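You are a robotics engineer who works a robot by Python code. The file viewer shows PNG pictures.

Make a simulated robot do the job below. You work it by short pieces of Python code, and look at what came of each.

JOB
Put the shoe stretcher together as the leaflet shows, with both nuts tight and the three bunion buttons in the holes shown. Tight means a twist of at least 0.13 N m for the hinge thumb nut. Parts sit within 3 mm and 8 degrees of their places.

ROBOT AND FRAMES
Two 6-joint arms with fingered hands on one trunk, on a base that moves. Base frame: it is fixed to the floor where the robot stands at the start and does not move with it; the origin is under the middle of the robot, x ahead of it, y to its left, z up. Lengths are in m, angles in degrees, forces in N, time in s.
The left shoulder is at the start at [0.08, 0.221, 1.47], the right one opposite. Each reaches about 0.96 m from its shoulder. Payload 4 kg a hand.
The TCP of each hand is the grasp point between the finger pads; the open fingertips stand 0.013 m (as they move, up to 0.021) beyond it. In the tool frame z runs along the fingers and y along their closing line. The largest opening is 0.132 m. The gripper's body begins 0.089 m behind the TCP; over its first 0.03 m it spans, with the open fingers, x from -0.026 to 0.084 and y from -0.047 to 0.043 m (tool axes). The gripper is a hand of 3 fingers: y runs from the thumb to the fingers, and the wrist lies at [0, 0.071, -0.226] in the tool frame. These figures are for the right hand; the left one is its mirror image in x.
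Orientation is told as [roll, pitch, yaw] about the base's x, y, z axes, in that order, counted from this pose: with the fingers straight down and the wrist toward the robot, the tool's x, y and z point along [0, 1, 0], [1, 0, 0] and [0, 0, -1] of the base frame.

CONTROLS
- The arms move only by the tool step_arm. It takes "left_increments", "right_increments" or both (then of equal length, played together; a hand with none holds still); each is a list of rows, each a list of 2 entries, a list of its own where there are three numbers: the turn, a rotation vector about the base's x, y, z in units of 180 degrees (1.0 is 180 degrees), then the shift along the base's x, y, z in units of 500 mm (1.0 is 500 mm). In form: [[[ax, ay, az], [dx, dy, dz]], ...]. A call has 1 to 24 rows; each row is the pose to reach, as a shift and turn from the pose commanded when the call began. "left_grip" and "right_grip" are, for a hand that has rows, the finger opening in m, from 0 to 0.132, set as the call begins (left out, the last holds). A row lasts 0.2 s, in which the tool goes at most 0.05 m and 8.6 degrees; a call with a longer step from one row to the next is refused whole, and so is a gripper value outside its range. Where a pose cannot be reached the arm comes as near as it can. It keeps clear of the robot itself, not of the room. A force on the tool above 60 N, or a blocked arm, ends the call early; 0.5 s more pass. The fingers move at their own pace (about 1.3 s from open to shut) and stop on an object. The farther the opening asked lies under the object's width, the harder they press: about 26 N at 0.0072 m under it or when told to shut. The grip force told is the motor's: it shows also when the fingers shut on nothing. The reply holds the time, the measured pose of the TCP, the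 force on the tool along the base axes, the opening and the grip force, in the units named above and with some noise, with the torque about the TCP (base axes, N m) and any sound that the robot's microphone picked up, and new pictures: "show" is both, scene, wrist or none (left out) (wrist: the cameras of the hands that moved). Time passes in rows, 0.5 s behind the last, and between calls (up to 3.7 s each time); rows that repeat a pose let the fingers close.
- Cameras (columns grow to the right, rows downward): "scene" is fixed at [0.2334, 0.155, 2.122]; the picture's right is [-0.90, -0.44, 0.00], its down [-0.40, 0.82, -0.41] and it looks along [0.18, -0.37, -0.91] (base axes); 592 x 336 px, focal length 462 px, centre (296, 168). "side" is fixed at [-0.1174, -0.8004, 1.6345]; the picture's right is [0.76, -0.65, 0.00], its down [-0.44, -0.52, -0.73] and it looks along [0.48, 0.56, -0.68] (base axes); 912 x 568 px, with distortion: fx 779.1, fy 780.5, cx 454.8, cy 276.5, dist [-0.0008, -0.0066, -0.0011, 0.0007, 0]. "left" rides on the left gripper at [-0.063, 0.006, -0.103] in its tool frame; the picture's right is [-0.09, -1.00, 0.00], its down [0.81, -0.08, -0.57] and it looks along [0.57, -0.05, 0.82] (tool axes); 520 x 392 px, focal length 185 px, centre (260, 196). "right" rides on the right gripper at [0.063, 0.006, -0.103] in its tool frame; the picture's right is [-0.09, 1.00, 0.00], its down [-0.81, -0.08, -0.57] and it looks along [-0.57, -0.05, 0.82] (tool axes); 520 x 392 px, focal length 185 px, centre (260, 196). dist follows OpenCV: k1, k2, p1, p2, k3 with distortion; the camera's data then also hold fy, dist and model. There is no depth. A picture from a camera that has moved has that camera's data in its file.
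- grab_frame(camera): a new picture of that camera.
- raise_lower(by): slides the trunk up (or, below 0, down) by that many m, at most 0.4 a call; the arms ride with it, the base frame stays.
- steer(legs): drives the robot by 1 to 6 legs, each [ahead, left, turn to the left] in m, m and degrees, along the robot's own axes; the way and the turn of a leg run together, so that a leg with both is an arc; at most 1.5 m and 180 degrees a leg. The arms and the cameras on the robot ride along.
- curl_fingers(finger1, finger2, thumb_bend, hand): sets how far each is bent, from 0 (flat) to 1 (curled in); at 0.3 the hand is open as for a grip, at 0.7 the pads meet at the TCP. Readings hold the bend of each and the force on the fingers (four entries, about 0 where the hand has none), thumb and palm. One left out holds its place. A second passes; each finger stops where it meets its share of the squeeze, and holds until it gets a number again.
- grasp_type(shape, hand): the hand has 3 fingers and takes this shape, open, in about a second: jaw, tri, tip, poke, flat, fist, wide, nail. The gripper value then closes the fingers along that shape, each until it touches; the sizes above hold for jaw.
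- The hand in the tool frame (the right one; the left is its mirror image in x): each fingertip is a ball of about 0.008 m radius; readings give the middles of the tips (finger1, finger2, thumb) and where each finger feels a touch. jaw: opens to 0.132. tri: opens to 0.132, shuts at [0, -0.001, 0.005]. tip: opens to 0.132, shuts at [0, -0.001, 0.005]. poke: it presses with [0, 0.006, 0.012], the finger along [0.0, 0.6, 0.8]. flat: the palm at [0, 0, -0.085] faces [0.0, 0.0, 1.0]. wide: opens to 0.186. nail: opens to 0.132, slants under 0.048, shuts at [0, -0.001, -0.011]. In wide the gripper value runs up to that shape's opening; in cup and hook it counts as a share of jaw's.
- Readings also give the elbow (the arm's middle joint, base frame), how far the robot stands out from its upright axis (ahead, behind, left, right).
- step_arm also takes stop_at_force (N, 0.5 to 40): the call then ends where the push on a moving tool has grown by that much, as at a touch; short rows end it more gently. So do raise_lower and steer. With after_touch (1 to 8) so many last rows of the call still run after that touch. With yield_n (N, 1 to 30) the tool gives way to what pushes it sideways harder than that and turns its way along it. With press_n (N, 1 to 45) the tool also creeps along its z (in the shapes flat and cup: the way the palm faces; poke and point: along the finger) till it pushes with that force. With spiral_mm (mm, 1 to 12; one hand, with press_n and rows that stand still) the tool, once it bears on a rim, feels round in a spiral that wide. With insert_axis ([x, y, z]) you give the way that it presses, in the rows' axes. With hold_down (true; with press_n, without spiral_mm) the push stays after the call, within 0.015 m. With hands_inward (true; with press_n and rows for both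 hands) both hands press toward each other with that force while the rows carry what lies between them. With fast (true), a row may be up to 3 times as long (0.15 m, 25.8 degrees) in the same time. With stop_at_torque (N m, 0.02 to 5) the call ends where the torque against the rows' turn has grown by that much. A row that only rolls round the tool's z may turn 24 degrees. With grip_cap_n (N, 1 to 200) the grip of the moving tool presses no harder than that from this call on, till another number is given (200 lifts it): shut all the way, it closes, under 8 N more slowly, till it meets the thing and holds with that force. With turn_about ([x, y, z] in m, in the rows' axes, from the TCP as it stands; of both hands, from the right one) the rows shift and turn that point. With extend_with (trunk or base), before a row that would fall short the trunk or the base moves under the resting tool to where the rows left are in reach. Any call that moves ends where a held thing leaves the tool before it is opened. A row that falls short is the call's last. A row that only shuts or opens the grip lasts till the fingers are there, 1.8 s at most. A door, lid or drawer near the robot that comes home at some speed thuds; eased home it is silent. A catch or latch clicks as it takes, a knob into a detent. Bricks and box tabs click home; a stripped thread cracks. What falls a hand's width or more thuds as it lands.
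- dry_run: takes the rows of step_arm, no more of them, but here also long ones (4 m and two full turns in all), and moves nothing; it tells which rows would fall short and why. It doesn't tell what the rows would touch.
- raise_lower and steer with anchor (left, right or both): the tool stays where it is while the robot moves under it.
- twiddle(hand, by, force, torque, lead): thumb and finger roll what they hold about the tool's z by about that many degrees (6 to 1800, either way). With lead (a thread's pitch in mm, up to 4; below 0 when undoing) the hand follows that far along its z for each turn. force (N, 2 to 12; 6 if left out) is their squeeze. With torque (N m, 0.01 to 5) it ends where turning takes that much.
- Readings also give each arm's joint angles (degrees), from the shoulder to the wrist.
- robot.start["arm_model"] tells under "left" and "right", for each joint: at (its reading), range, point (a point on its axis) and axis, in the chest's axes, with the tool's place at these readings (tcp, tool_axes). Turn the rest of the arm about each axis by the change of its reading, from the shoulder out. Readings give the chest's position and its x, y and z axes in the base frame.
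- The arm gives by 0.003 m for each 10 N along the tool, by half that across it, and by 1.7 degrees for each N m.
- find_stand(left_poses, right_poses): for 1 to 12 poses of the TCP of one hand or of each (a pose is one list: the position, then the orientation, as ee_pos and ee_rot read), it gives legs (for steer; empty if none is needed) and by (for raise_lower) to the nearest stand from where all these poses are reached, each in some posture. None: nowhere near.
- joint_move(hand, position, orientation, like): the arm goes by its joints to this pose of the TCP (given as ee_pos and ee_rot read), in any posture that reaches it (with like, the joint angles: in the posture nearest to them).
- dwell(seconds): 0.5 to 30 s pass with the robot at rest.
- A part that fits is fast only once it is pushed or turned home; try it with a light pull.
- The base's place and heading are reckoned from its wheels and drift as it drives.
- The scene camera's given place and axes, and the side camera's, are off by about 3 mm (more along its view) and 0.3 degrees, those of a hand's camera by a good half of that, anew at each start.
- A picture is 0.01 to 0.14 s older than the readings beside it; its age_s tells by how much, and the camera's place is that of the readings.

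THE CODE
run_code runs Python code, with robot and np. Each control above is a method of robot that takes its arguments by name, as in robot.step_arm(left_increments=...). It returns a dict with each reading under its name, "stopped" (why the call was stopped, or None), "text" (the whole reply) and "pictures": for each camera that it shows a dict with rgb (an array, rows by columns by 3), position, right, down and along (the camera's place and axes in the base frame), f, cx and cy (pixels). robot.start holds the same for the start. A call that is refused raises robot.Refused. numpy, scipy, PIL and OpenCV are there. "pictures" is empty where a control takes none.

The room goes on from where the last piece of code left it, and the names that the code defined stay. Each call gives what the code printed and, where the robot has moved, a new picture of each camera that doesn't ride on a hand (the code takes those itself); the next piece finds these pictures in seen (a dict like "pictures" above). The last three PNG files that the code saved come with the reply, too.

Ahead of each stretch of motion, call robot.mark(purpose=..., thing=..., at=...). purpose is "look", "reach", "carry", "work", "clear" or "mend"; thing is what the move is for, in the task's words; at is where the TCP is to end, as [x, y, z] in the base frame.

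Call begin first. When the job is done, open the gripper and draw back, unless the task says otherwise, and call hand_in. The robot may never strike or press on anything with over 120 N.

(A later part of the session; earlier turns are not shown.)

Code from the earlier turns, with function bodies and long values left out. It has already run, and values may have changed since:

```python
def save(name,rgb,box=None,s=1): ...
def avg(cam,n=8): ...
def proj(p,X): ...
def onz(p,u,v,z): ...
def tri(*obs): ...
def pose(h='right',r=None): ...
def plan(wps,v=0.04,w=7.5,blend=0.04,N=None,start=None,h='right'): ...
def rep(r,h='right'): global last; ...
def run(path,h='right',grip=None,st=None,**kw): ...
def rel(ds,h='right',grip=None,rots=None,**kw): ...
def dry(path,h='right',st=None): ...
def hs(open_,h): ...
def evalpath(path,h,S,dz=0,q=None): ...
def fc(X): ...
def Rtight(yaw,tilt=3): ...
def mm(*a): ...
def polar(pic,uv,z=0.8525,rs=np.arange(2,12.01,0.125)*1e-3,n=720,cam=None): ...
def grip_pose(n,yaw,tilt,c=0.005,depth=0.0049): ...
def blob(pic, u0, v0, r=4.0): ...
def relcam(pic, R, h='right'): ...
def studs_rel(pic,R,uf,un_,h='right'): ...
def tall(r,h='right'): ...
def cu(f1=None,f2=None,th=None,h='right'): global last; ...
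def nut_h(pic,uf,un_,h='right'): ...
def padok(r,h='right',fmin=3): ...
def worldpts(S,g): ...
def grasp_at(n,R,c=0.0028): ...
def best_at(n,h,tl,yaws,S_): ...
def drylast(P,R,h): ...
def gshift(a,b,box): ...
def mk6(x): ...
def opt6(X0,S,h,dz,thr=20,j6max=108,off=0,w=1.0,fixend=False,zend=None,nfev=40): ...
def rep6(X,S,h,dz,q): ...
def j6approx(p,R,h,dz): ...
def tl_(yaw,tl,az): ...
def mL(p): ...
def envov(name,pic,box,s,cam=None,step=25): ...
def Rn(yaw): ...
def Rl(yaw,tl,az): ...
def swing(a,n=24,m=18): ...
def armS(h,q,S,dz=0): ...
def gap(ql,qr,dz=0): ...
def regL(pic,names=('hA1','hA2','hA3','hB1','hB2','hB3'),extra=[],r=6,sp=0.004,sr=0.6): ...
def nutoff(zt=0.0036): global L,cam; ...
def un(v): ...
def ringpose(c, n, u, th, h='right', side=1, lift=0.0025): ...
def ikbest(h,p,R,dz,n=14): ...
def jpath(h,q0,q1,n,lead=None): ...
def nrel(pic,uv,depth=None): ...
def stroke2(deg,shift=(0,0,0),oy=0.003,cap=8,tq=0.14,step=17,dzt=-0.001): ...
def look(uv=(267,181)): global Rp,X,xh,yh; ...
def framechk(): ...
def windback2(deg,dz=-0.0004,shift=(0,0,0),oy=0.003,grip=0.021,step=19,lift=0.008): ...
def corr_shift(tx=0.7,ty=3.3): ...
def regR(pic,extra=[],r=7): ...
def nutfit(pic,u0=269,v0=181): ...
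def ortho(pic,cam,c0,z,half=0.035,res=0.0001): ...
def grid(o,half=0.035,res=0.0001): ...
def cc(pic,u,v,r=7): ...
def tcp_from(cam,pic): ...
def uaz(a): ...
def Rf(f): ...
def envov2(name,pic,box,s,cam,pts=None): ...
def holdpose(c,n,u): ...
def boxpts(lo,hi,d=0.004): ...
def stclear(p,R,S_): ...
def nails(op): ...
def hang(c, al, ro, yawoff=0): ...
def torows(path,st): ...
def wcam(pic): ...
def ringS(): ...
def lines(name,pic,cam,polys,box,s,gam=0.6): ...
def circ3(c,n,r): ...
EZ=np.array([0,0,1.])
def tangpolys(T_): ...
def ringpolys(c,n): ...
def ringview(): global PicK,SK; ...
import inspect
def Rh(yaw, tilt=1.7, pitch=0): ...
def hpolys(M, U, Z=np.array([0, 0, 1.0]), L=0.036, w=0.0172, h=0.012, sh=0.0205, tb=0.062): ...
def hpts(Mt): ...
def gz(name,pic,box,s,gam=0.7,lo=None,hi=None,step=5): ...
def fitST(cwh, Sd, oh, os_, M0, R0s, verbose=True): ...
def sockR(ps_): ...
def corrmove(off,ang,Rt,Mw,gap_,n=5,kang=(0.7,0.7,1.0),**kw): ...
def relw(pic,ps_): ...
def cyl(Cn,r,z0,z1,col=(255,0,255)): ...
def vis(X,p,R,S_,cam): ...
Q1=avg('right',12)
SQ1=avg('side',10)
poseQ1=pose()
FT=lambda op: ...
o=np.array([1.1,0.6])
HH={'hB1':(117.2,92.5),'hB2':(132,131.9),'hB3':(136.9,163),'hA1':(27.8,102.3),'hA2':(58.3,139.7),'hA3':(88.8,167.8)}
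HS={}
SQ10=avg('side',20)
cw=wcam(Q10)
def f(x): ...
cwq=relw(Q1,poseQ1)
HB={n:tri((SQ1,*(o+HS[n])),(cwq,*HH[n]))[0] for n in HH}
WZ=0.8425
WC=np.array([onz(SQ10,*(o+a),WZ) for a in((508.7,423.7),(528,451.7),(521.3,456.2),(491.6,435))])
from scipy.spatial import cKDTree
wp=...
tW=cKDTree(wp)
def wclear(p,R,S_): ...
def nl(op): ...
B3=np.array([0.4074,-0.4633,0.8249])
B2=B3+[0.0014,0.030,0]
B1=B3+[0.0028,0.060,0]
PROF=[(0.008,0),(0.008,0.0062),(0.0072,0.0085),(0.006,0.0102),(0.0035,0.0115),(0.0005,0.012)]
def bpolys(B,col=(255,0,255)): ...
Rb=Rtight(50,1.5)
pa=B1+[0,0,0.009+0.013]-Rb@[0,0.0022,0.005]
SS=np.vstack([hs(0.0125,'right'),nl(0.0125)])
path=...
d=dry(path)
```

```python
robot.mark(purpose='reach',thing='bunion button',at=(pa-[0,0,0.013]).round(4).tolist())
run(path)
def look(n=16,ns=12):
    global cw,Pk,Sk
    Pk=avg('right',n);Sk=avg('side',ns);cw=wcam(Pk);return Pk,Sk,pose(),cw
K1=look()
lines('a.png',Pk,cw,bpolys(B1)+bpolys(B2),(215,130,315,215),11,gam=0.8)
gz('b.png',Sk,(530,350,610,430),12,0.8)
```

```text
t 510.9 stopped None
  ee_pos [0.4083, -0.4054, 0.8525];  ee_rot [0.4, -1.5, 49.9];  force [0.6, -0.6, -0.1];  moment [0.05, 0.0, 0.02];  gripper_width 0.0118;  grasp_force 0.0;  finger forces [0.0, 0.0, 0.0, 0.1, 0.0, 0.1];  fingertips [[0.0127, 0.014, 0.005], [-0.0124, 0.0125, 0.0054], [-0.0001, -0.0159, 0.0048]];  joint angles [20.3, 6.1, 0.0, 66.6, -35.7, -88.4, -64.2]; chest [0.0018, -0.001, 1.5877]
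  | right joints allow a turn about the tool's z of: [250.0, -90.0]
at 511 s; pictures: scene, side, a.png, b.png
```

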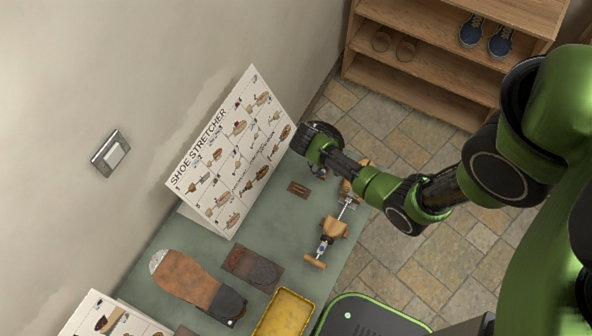

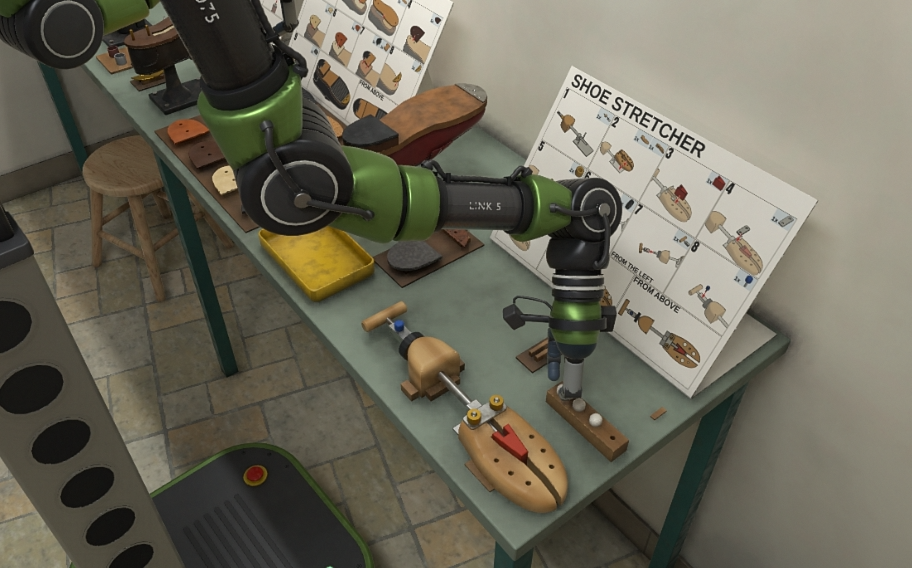

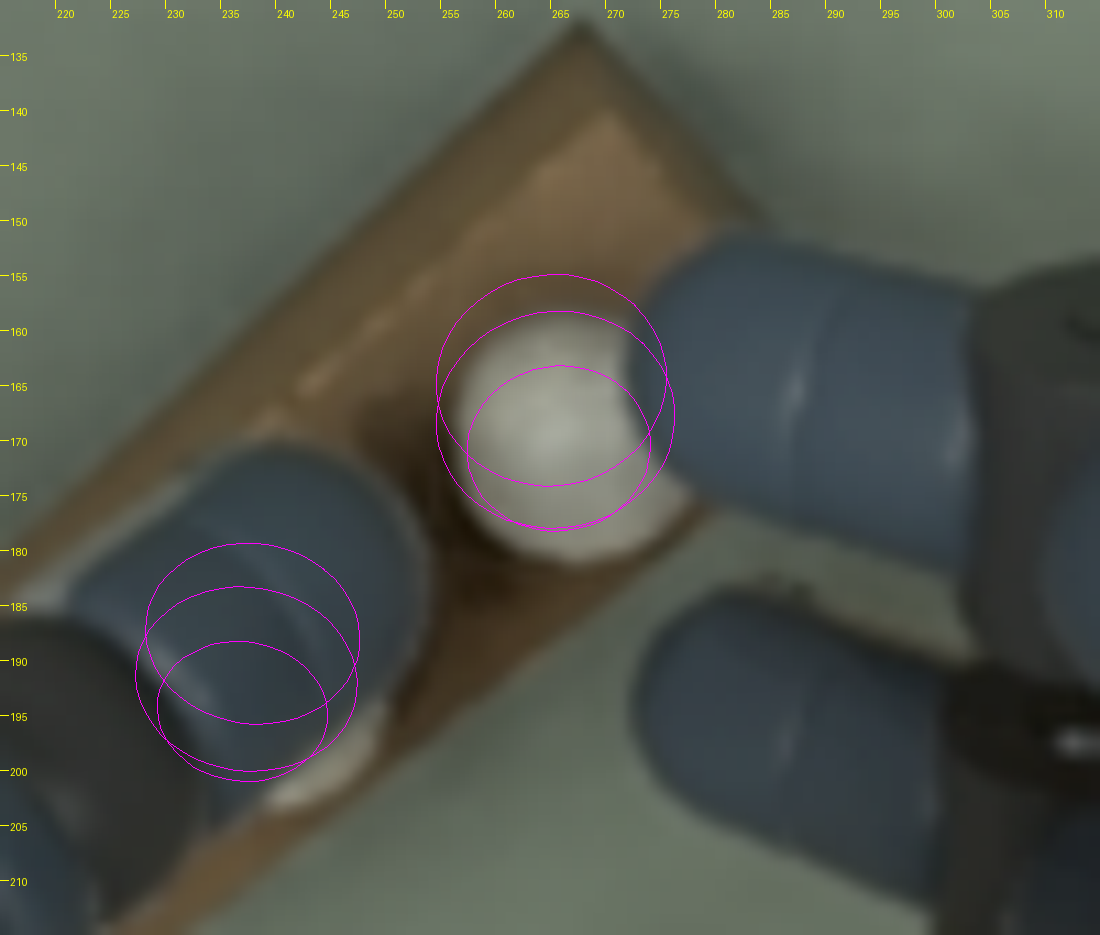

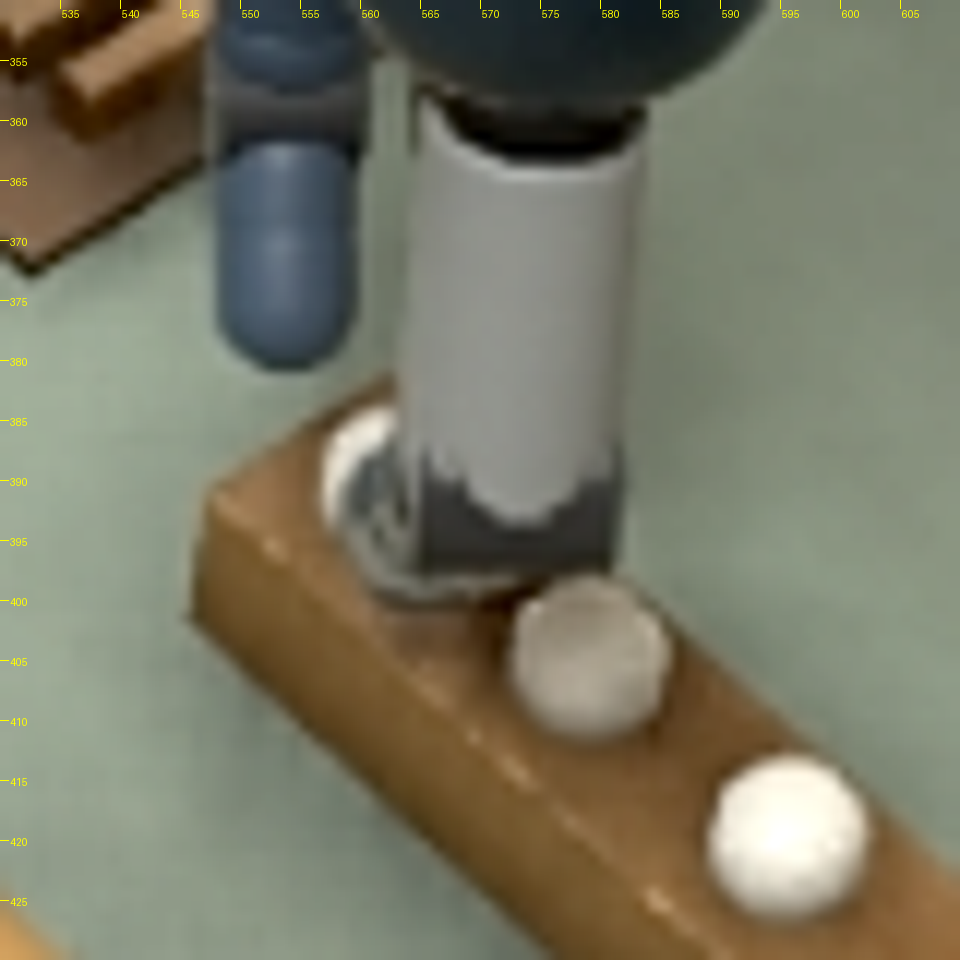

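```python
B1=B1+onz(cw,267.1,169.8,0.830)-onz(cw,265.5,166.5,0.830);print(B1)
p,R=pose()
pt=B1+[0,0,0.009]-R@[0.0003,0.0018,0.005];d=pt-p;print(d*1e3)
dz=-d[2]*1e3;dxy=np.r_[d[:2],0]
zs=[1,3,5.5,8,9.5,11,12,13,14,15,16,17]
rel([dxy*min(1,(i+1)/2)+[0,0,-z*1e-3] for i,z in enumerate(zs)],stop_at_force=2.5)
K2=look()
lines('a.png',Pk,cw,bpolys(B1),(225,135,305,215),12,gam=0.8)
gz('b.png',Sk,(530,350,610,430),12,0.8)
```

```text
[ 0.413  -0.4044  0.8249]
[  3.7023  -0.6521 -13.651 ]
t 513.5 stopped stopped in row 10 (right hand): the force on the tool changed by as much as was asked; the commanded pose now lies on the row's line, as far along as the tool got
  ee_pos [0.4123, -0.4053, 0.8396];  ee_rot [0.4, -1.7, 49.9];  force [0.6, 1.2, 0.1];  moment [0.0, -0.02, -0.02];  gripper_width 0.0128;  grasp_force 0.1;  finger forces [0.1, 0.0, 0.0, 0.0, 0.0, 0.0];  fingertips [[0.0127, 0.014, 0.005], [-0.0124, 0.0125, 0.0054], [0.0008, -0.0144, 0.0034]];  joint angles [20.0, 7.7, 0.0, 62.4, -35.7, -86.3, -62.3]; chest [0.002, -0.0011, 1.5877]
  | right joints allow a turn about the tool's z of: [250.0, -90.0]
  | stopped in row 10 (right hand): the force on the tool changed by as much as was asked; the commanded pose now lies on the row's line, as far along as the tool got
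at 513 s; pictures: scene, side, a.png, b.png
```

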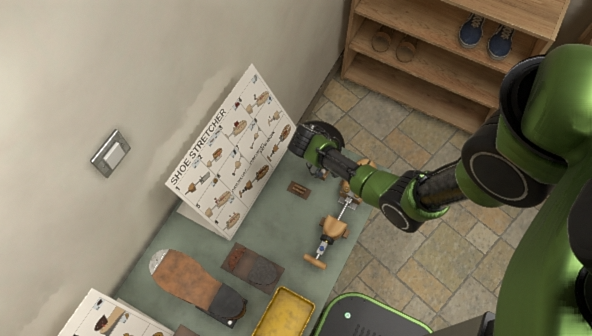

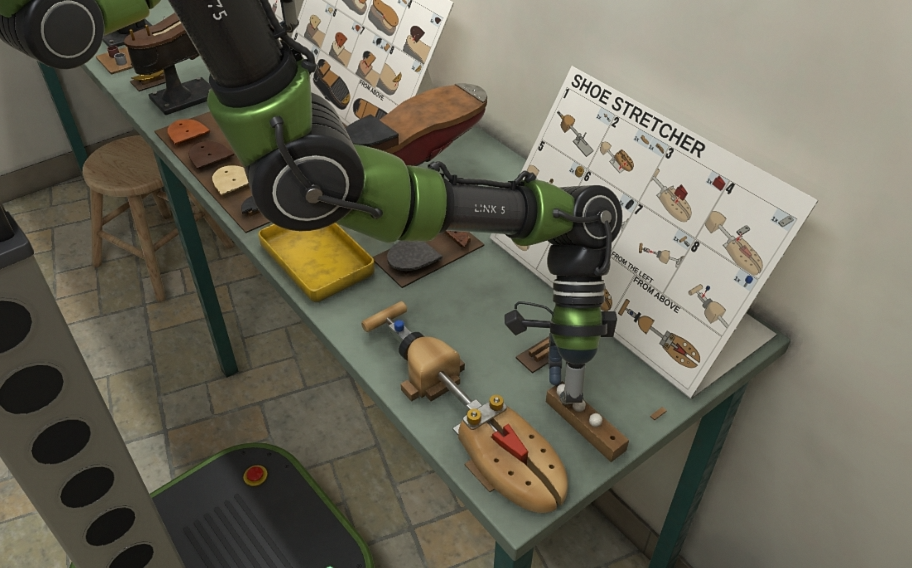

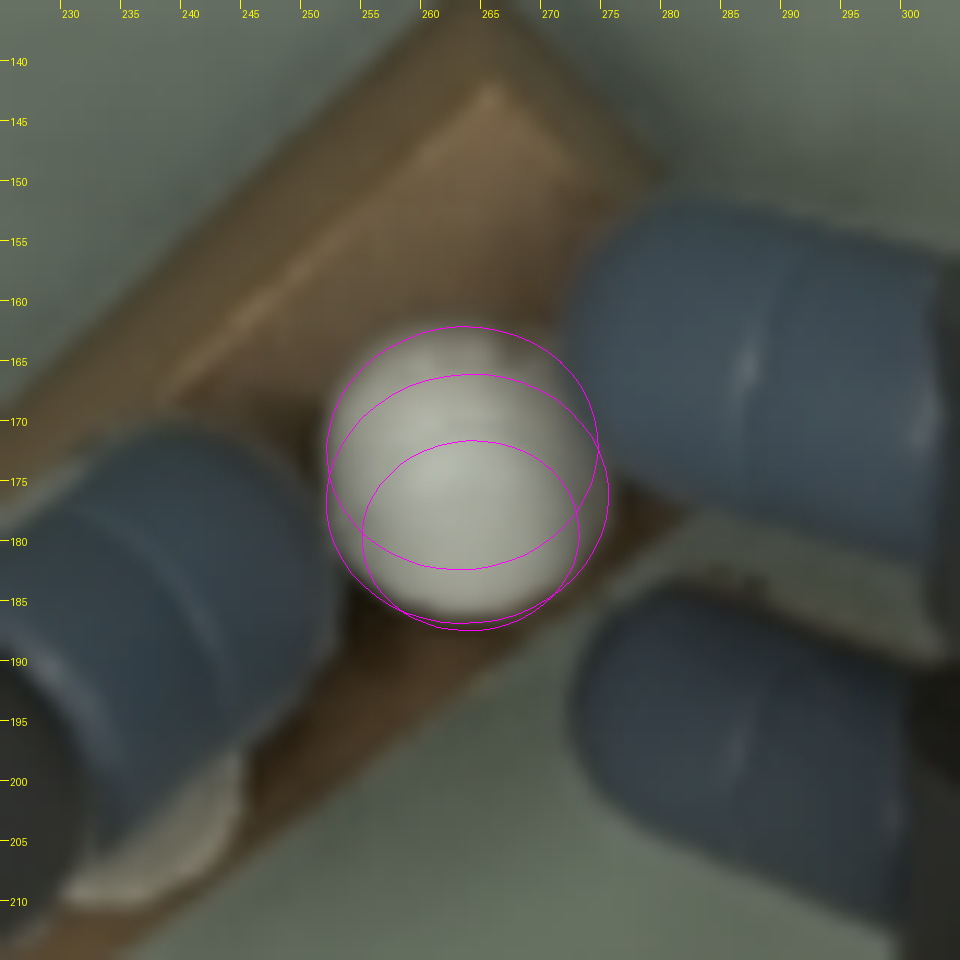

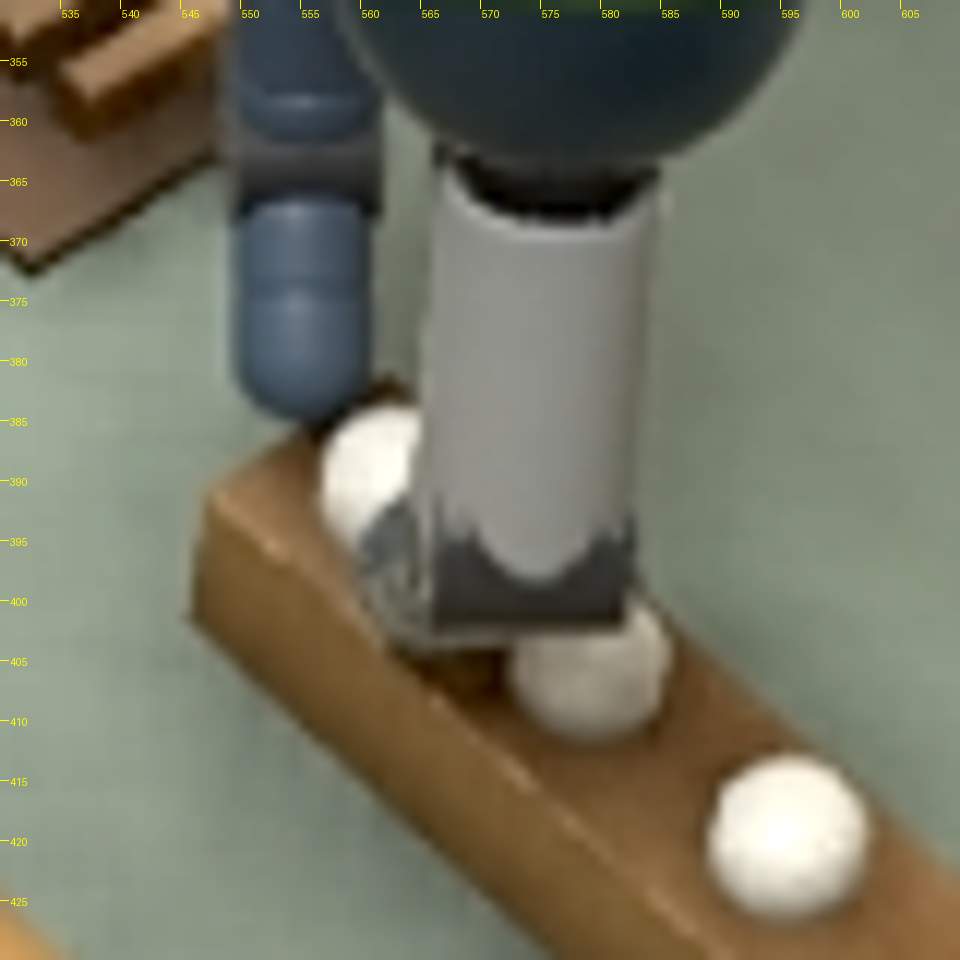

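```python
p,R=pose();print((R.T@(B1+[0,0,0.007]-p)*1e3).round(1))
d=R@np.array([0.0006,-0.0016,0]);d[2]=-0.0005
rel([d*0.7,d,d,d,d],grip=0.0012,grip_cap_n=6)
K3=look()
lines('a.png',Pk,cw,bpolys(B1),(225,135,305,215),12,gam=0.8)
gz('b.png',Sk,(530,350,610,430),12,0.8)
```

```text
[0.  0.9 7.7]
t 514.7 stopped None
  ee_pos [0.4096, -0.4071, 0.8397];  ee_rot [0.4, -1.7, 49.9];  force [-0.3, -0.1, 2.0];  moment [-0.01, 0.01, 0.0];  gripper_width 0.0031;  grasp_force 4.9;  finger forces [3.5, 1.1, 0.0, 0.0, 4.2, 0.1];  fingertips [[0.0121, 0.0121, 0.0053], [-0.0114, 0.0077, 0.0048], [0.0002, -0.0108, 0.0041]];  joint angles [20.3, 7.6, 0.0, 62.4, -35.8, -86.2, -62.5]; chest [0.0015, -0.0008, 1.5877]
  | left_mean force: [0.09, -0.04, 0.02]
  | right_mean force: [0.32, 0.14, 1.6]
  | right_touch: [[0.0079, 0.0085, 0.0081], [-0.0053, 0.0063, 0.0082], [0.0008, -0.0046, 0.0079]]
  | right joints allow a turn about the tool's z of: [250.0, -90.0]
at 515 s; pictures: scene, side, a.png, b.png
```

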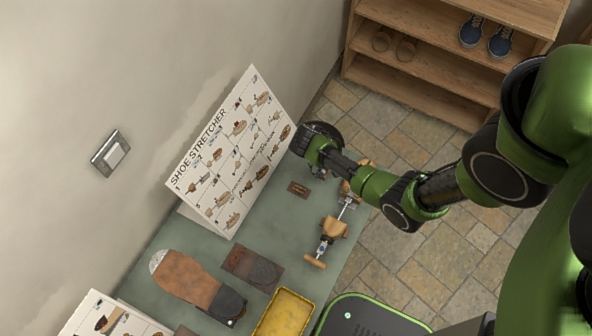

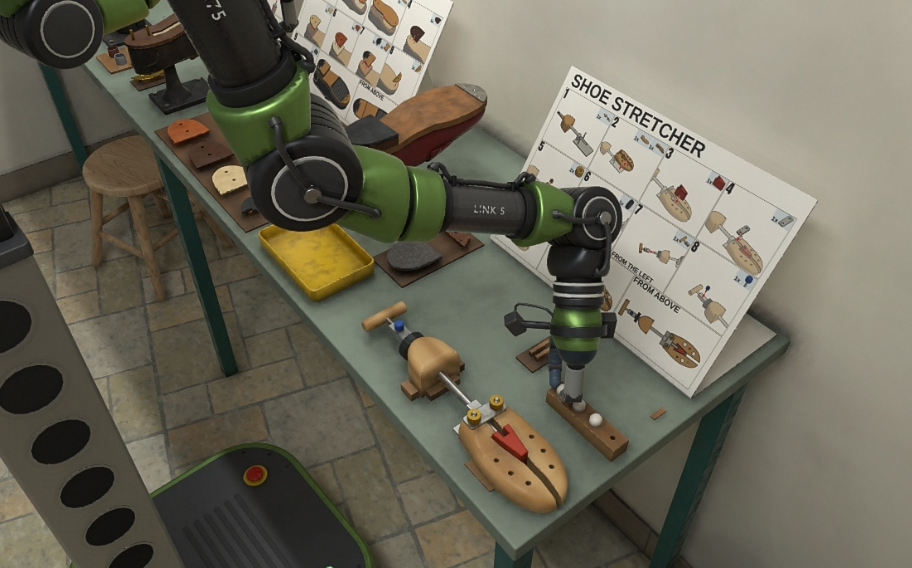

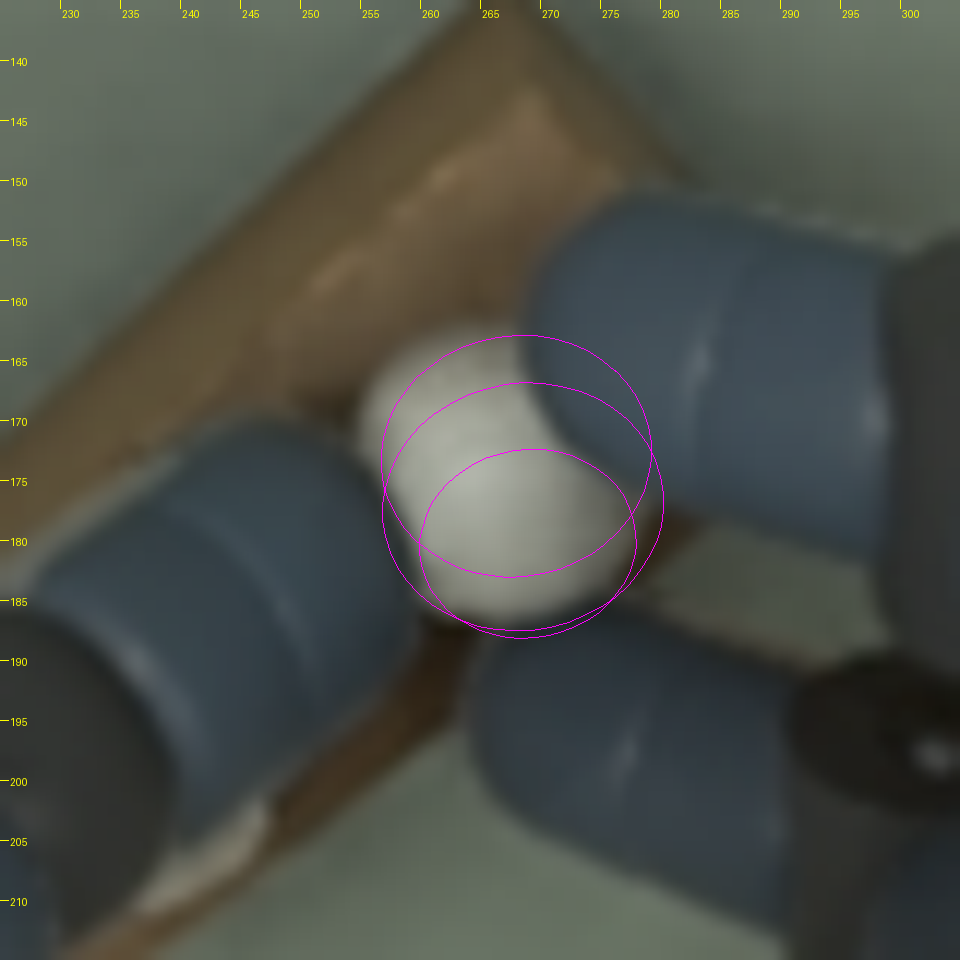

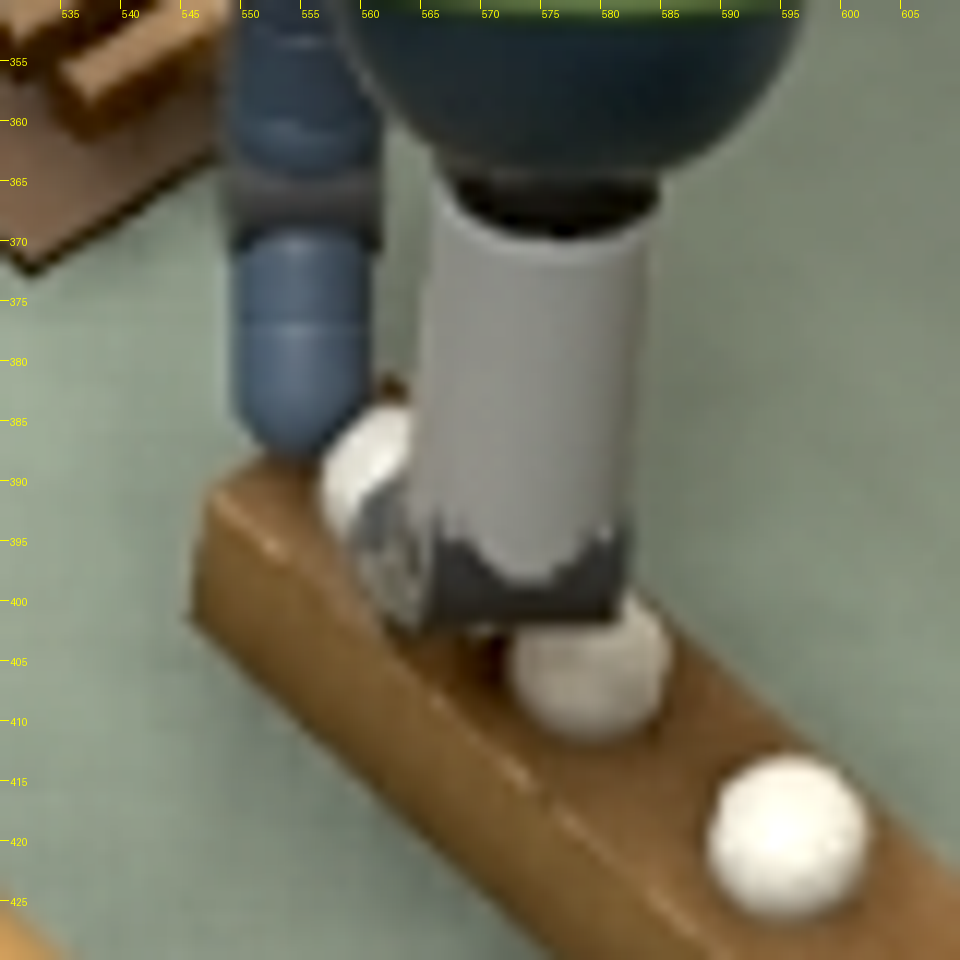

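```python
robot.mark(purpose='carry',thing='bunion button',at=[0.326,-0.432,0.847])
rel([[0,0,0.001],[0,0,0.0022],[0,0,0.0035],[0,0,0.0045]])
K4=look()
save('a.png',np.hstack([(255*(k[0]['rgb'][135:215,225:305]/255.)**0.7).astype(np.uint8) for k in(K3,K4)]),s=9)
save('b.png',np.hstack([k[1]['rgb'][360:420,540:600] for k in(K3,K4)]),s=12)
```

```text
t 515.7 stopped None
  ee_pos [0.41, -0.4057, 0.8423];  ee_rot [0.4, -1.7, 49.9];  force [0.3, 0.4, -0.2];  moment [0.01, -0.01, 0.01];  gripper_width 0.0023;  grasp_force 5.1;  finger forces [3.0, 1.5, 0.0, 0.1, 2.5, 0.0];  fingertips [[0.0118, 0.0104, 0.0054], [-0.0117, 0.0057, 0.0038], [0.0007, -0.0079, 0.0027]];  joint angles [20.2, 7.3, 0.0, 63.4, -35.7, -86.8, -62.9]; chest [0.0016, -0.0009, 1.5877]
  | right_touch: [[0.0074, 0.0079, 0.0127], [-0.0071, 0.004, 0.0121], [0.0002, -0.0019, 0.008]]
  | right joints allow a turn about the tool's z of: [250.0, -90.0]
at 516 s; pictures: scene, side, a.png, b.png
```

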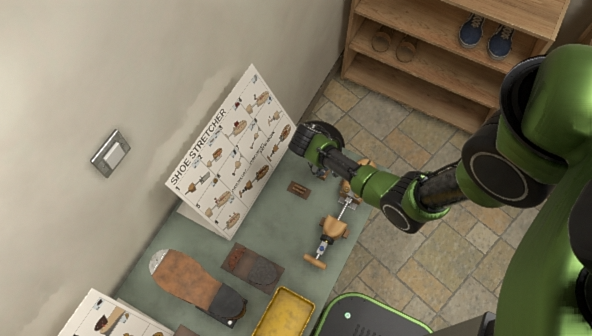

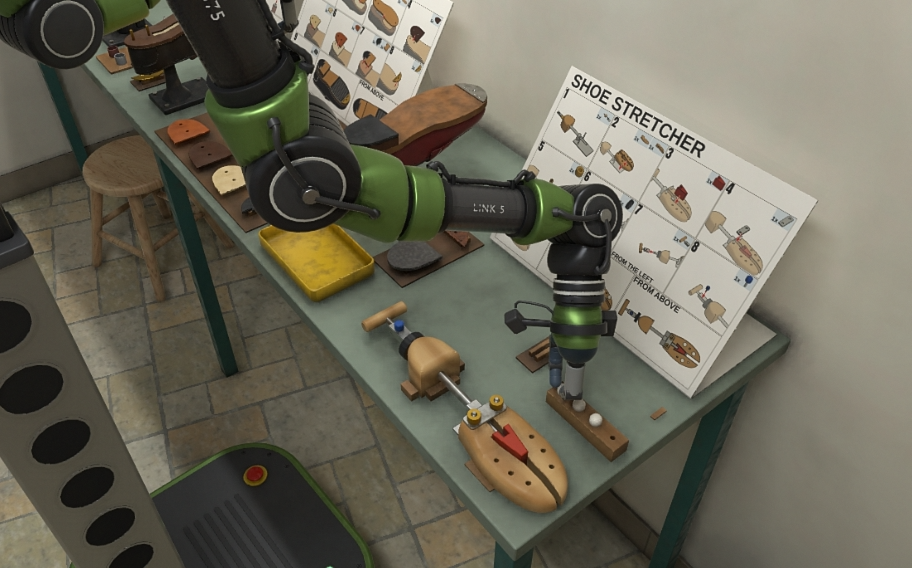

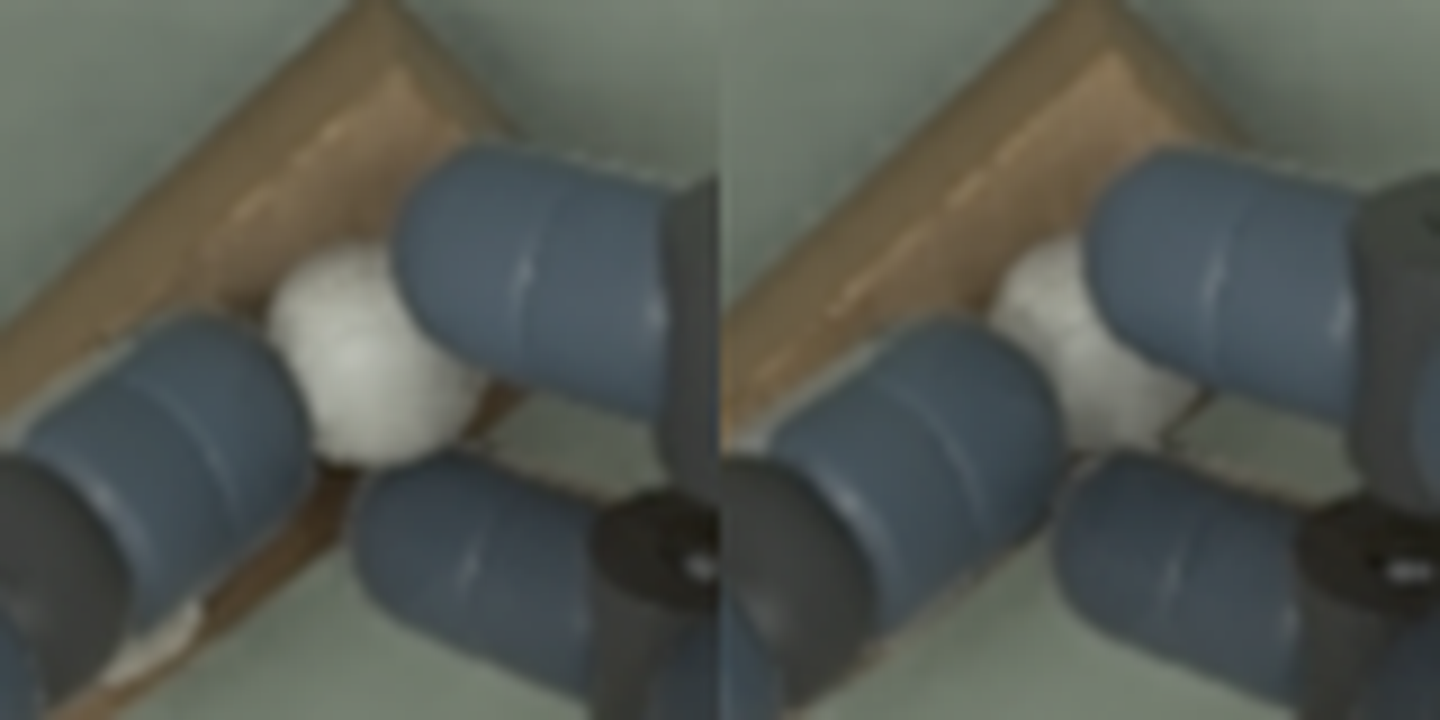

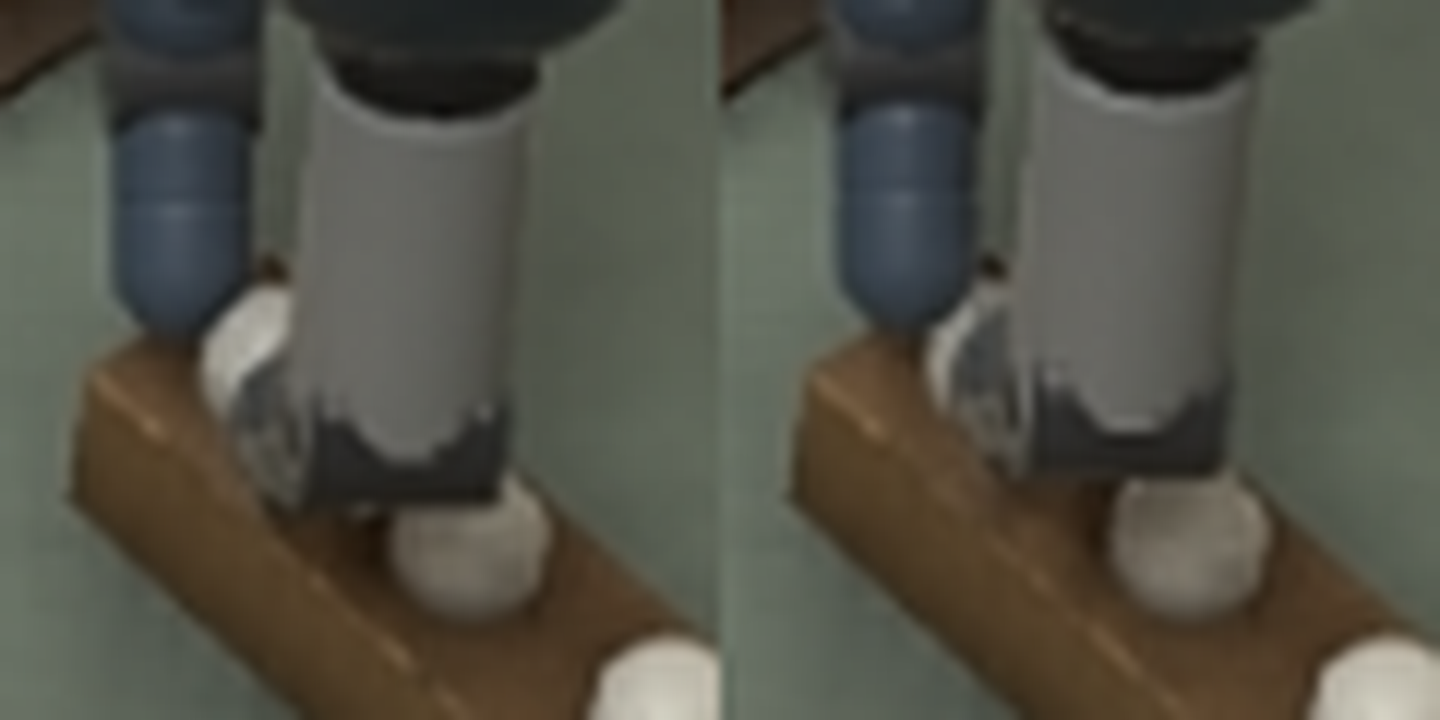

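```python
p,R=pose()
robot.mark(purpose='mend',thing='bunion button',at=(p+[0,0,0.025]).round(4).tolist())
rel([[0,0,0.0],[0,0,0.002],[0,0,0.012],[0,0,0.025]],grip=0.014)
rep(robot.grasp_type(shape='nail',hand='right'))
```

```text
t 517.6 stopped None
  ee_pos [0.4111, -0.407, 0.8668];  ee_rot [0.4, -1.7, 49.9];  force [0.9, 0.0, -0.5];  moment [0.01, -0.02, -0.03];  gripper_width 0.0144;  grasp_force 0.1;  finger forces [0.0, 0.0, 0.0, 0.0, 0.0, 0.0];  fingertips [[0.0119, 0.0142, 0.0059], [-0.012, 0.0153, 0.005], [0.0003, -0.0166, 0.0041]];  joint angles [20.2, 5.5, 0.0, 70.3, -35.7, -90.9, -65.8]; chest [0.0015, -0.0008, 1.5877]
  | right joints allow a turn about the tool's z of: [250.0, -90.0]
t 518.5 stopped None
  ee_pos [0.4108, -0.4068, 0.867];  ee_rot [0.4, -1.7, 49.9];  force [0.1, 0.4, 0.9];  moment [0.01, 0.02, 0.0];  gripper_width 0.1315;  grasp_force 0.0;  finger forces [0.0, 0.0, 0.0, 0.0, 0.0, 0.0];  fingertips [[0.0121, 0.0728, 0.0057], [-0.0119, 0.0723, 0.0064], [0.0004, -0.0743, 0.005]];  joint angles [20.2, 5.4, 0.0, 70.4, -35.7, -91.0, -65.9]; chest [0.0017, -0.0009, 1.5877]
at 518 s; pictures: scene, side
```

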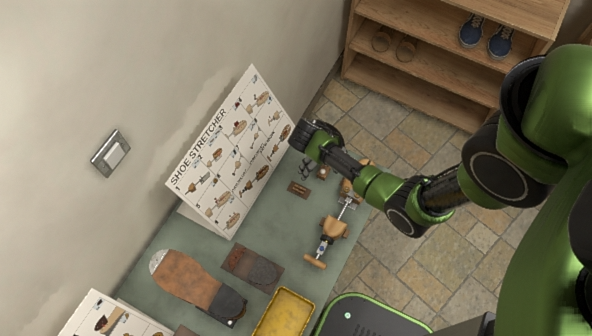

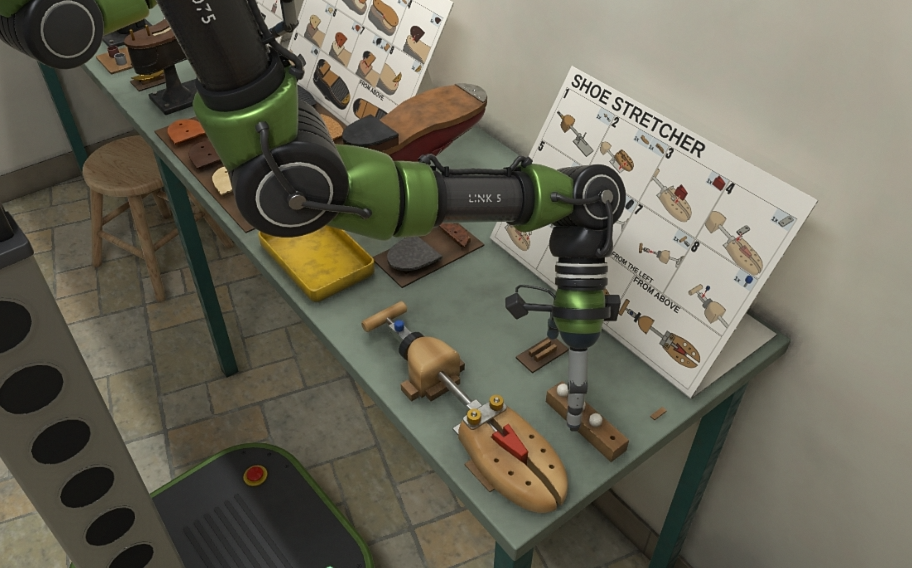

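```python
p,R=pose();Rb=Rtight(15,1.5)
path=plan([(np.array([0.4105,-0.4055,0.858]),Rb)],v=0.01,w=6)
print(len(path),dry(path))
run(path,grip=0.02)
K5=look(16,24)
gz('a.png',Pk,(170,100,370,300),5,0.7,step=10)
gz('b.png',Sk,(515,330,625,430),10,0.8)
```

```text
8 every row is in reach
t 520.6 stopped None
  ee_pos [0.4104, -0.4045, 0.859];  ee_rot [-0.2, -1.2, 14.7];  force [0.2, -0.3, -0.2];  moment [0.01, -0.02, -0.02];  gripper_width 0.0251;  grasp_force 3.0;  finger forces [0.1, 0.1, 0.0, 0.0, 0.0, 0.0];  fingertips [[0.0119, 0.02, -0.0123], [-0.0117, 0.019, -0.0119], [0.0002, -0.0198, -0.0127]];  joint angles [23.1, 11.4, 0.0, 61.1, -23.4, -103.5, -36.8]; chest [0.0019, -0.0011, 1.5877]
  | right joints allow a turn about the tool's z of: [220.0, -130.0]
at 521 s; pictures: scene, side, a.png, b.png
```

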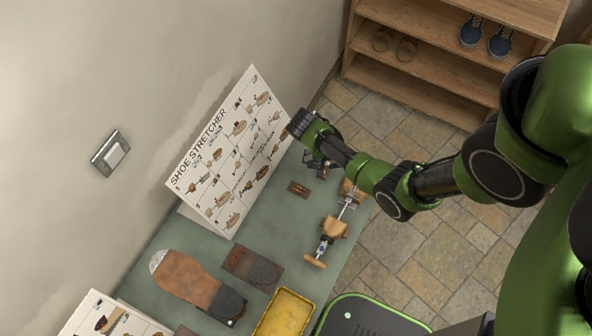

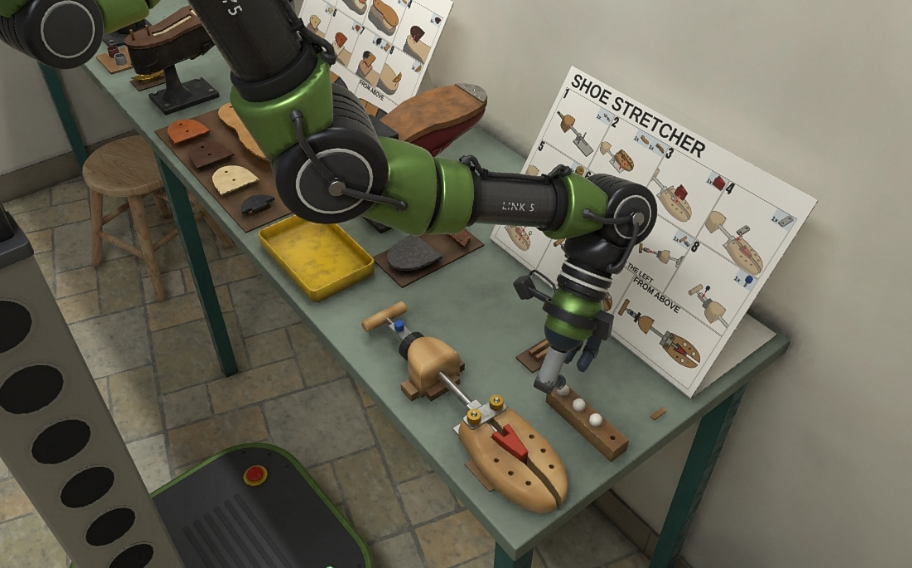

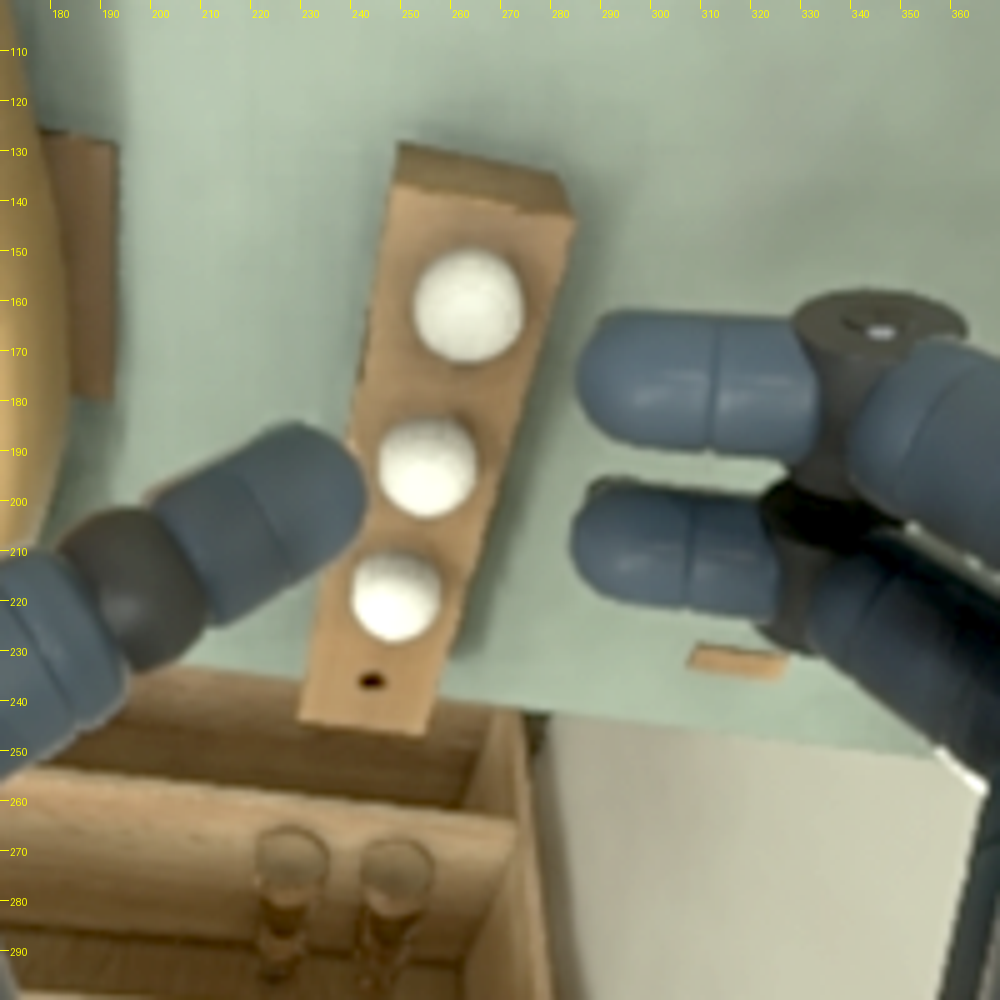

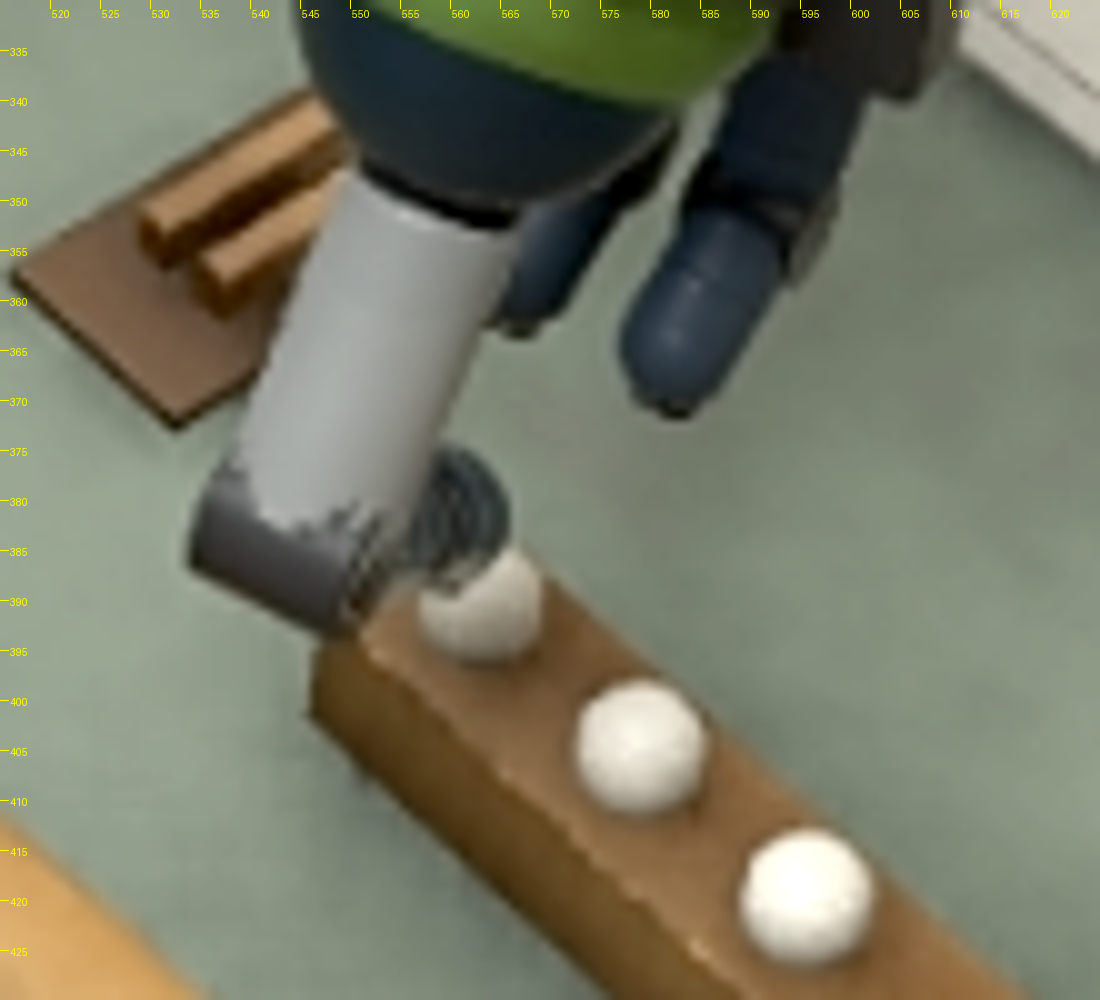

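```python
K5=look(24,24)
p,R=pose()
gz('a.png',Pk,(270,150,340,230),13,0.6)
tc=relcam(Pk,np.eye(3))
print(proj(tc,np.array([[0.012,0.0185,-0.0122],[-0.012,0.0185,-0.0122],[0,-0.0195,-0.0127]])))
for y in(0.012,0.014,0.016,0.018):
    print(y,[proj(tc,[-0.0075,y,z]).round(1).tolist() for z in(-0.006,-0.004,-0.002)])
gz('b.png',Sk,(555,345,600,390),22,0.6)
```

```text
[[294.9566 173.8518]
 [294.343  208.0201]
 [230.1687 197.4016]]
0.012 [[282.7, 197.1], [282.4, 195.3], [282.1, 193.6]]
0.014 [[285.8, 196.9], [285.5, 195.1], [285.1, 193.3]]
0.016 [[289.0, 196.6], [288.6, 194.8], [288.2, 193.1]]
0.018 [[292.2, 196.4], [291.7, 194.6], [291.3, 192.9]]
at 521 s; pictures: a.png, b.png
```

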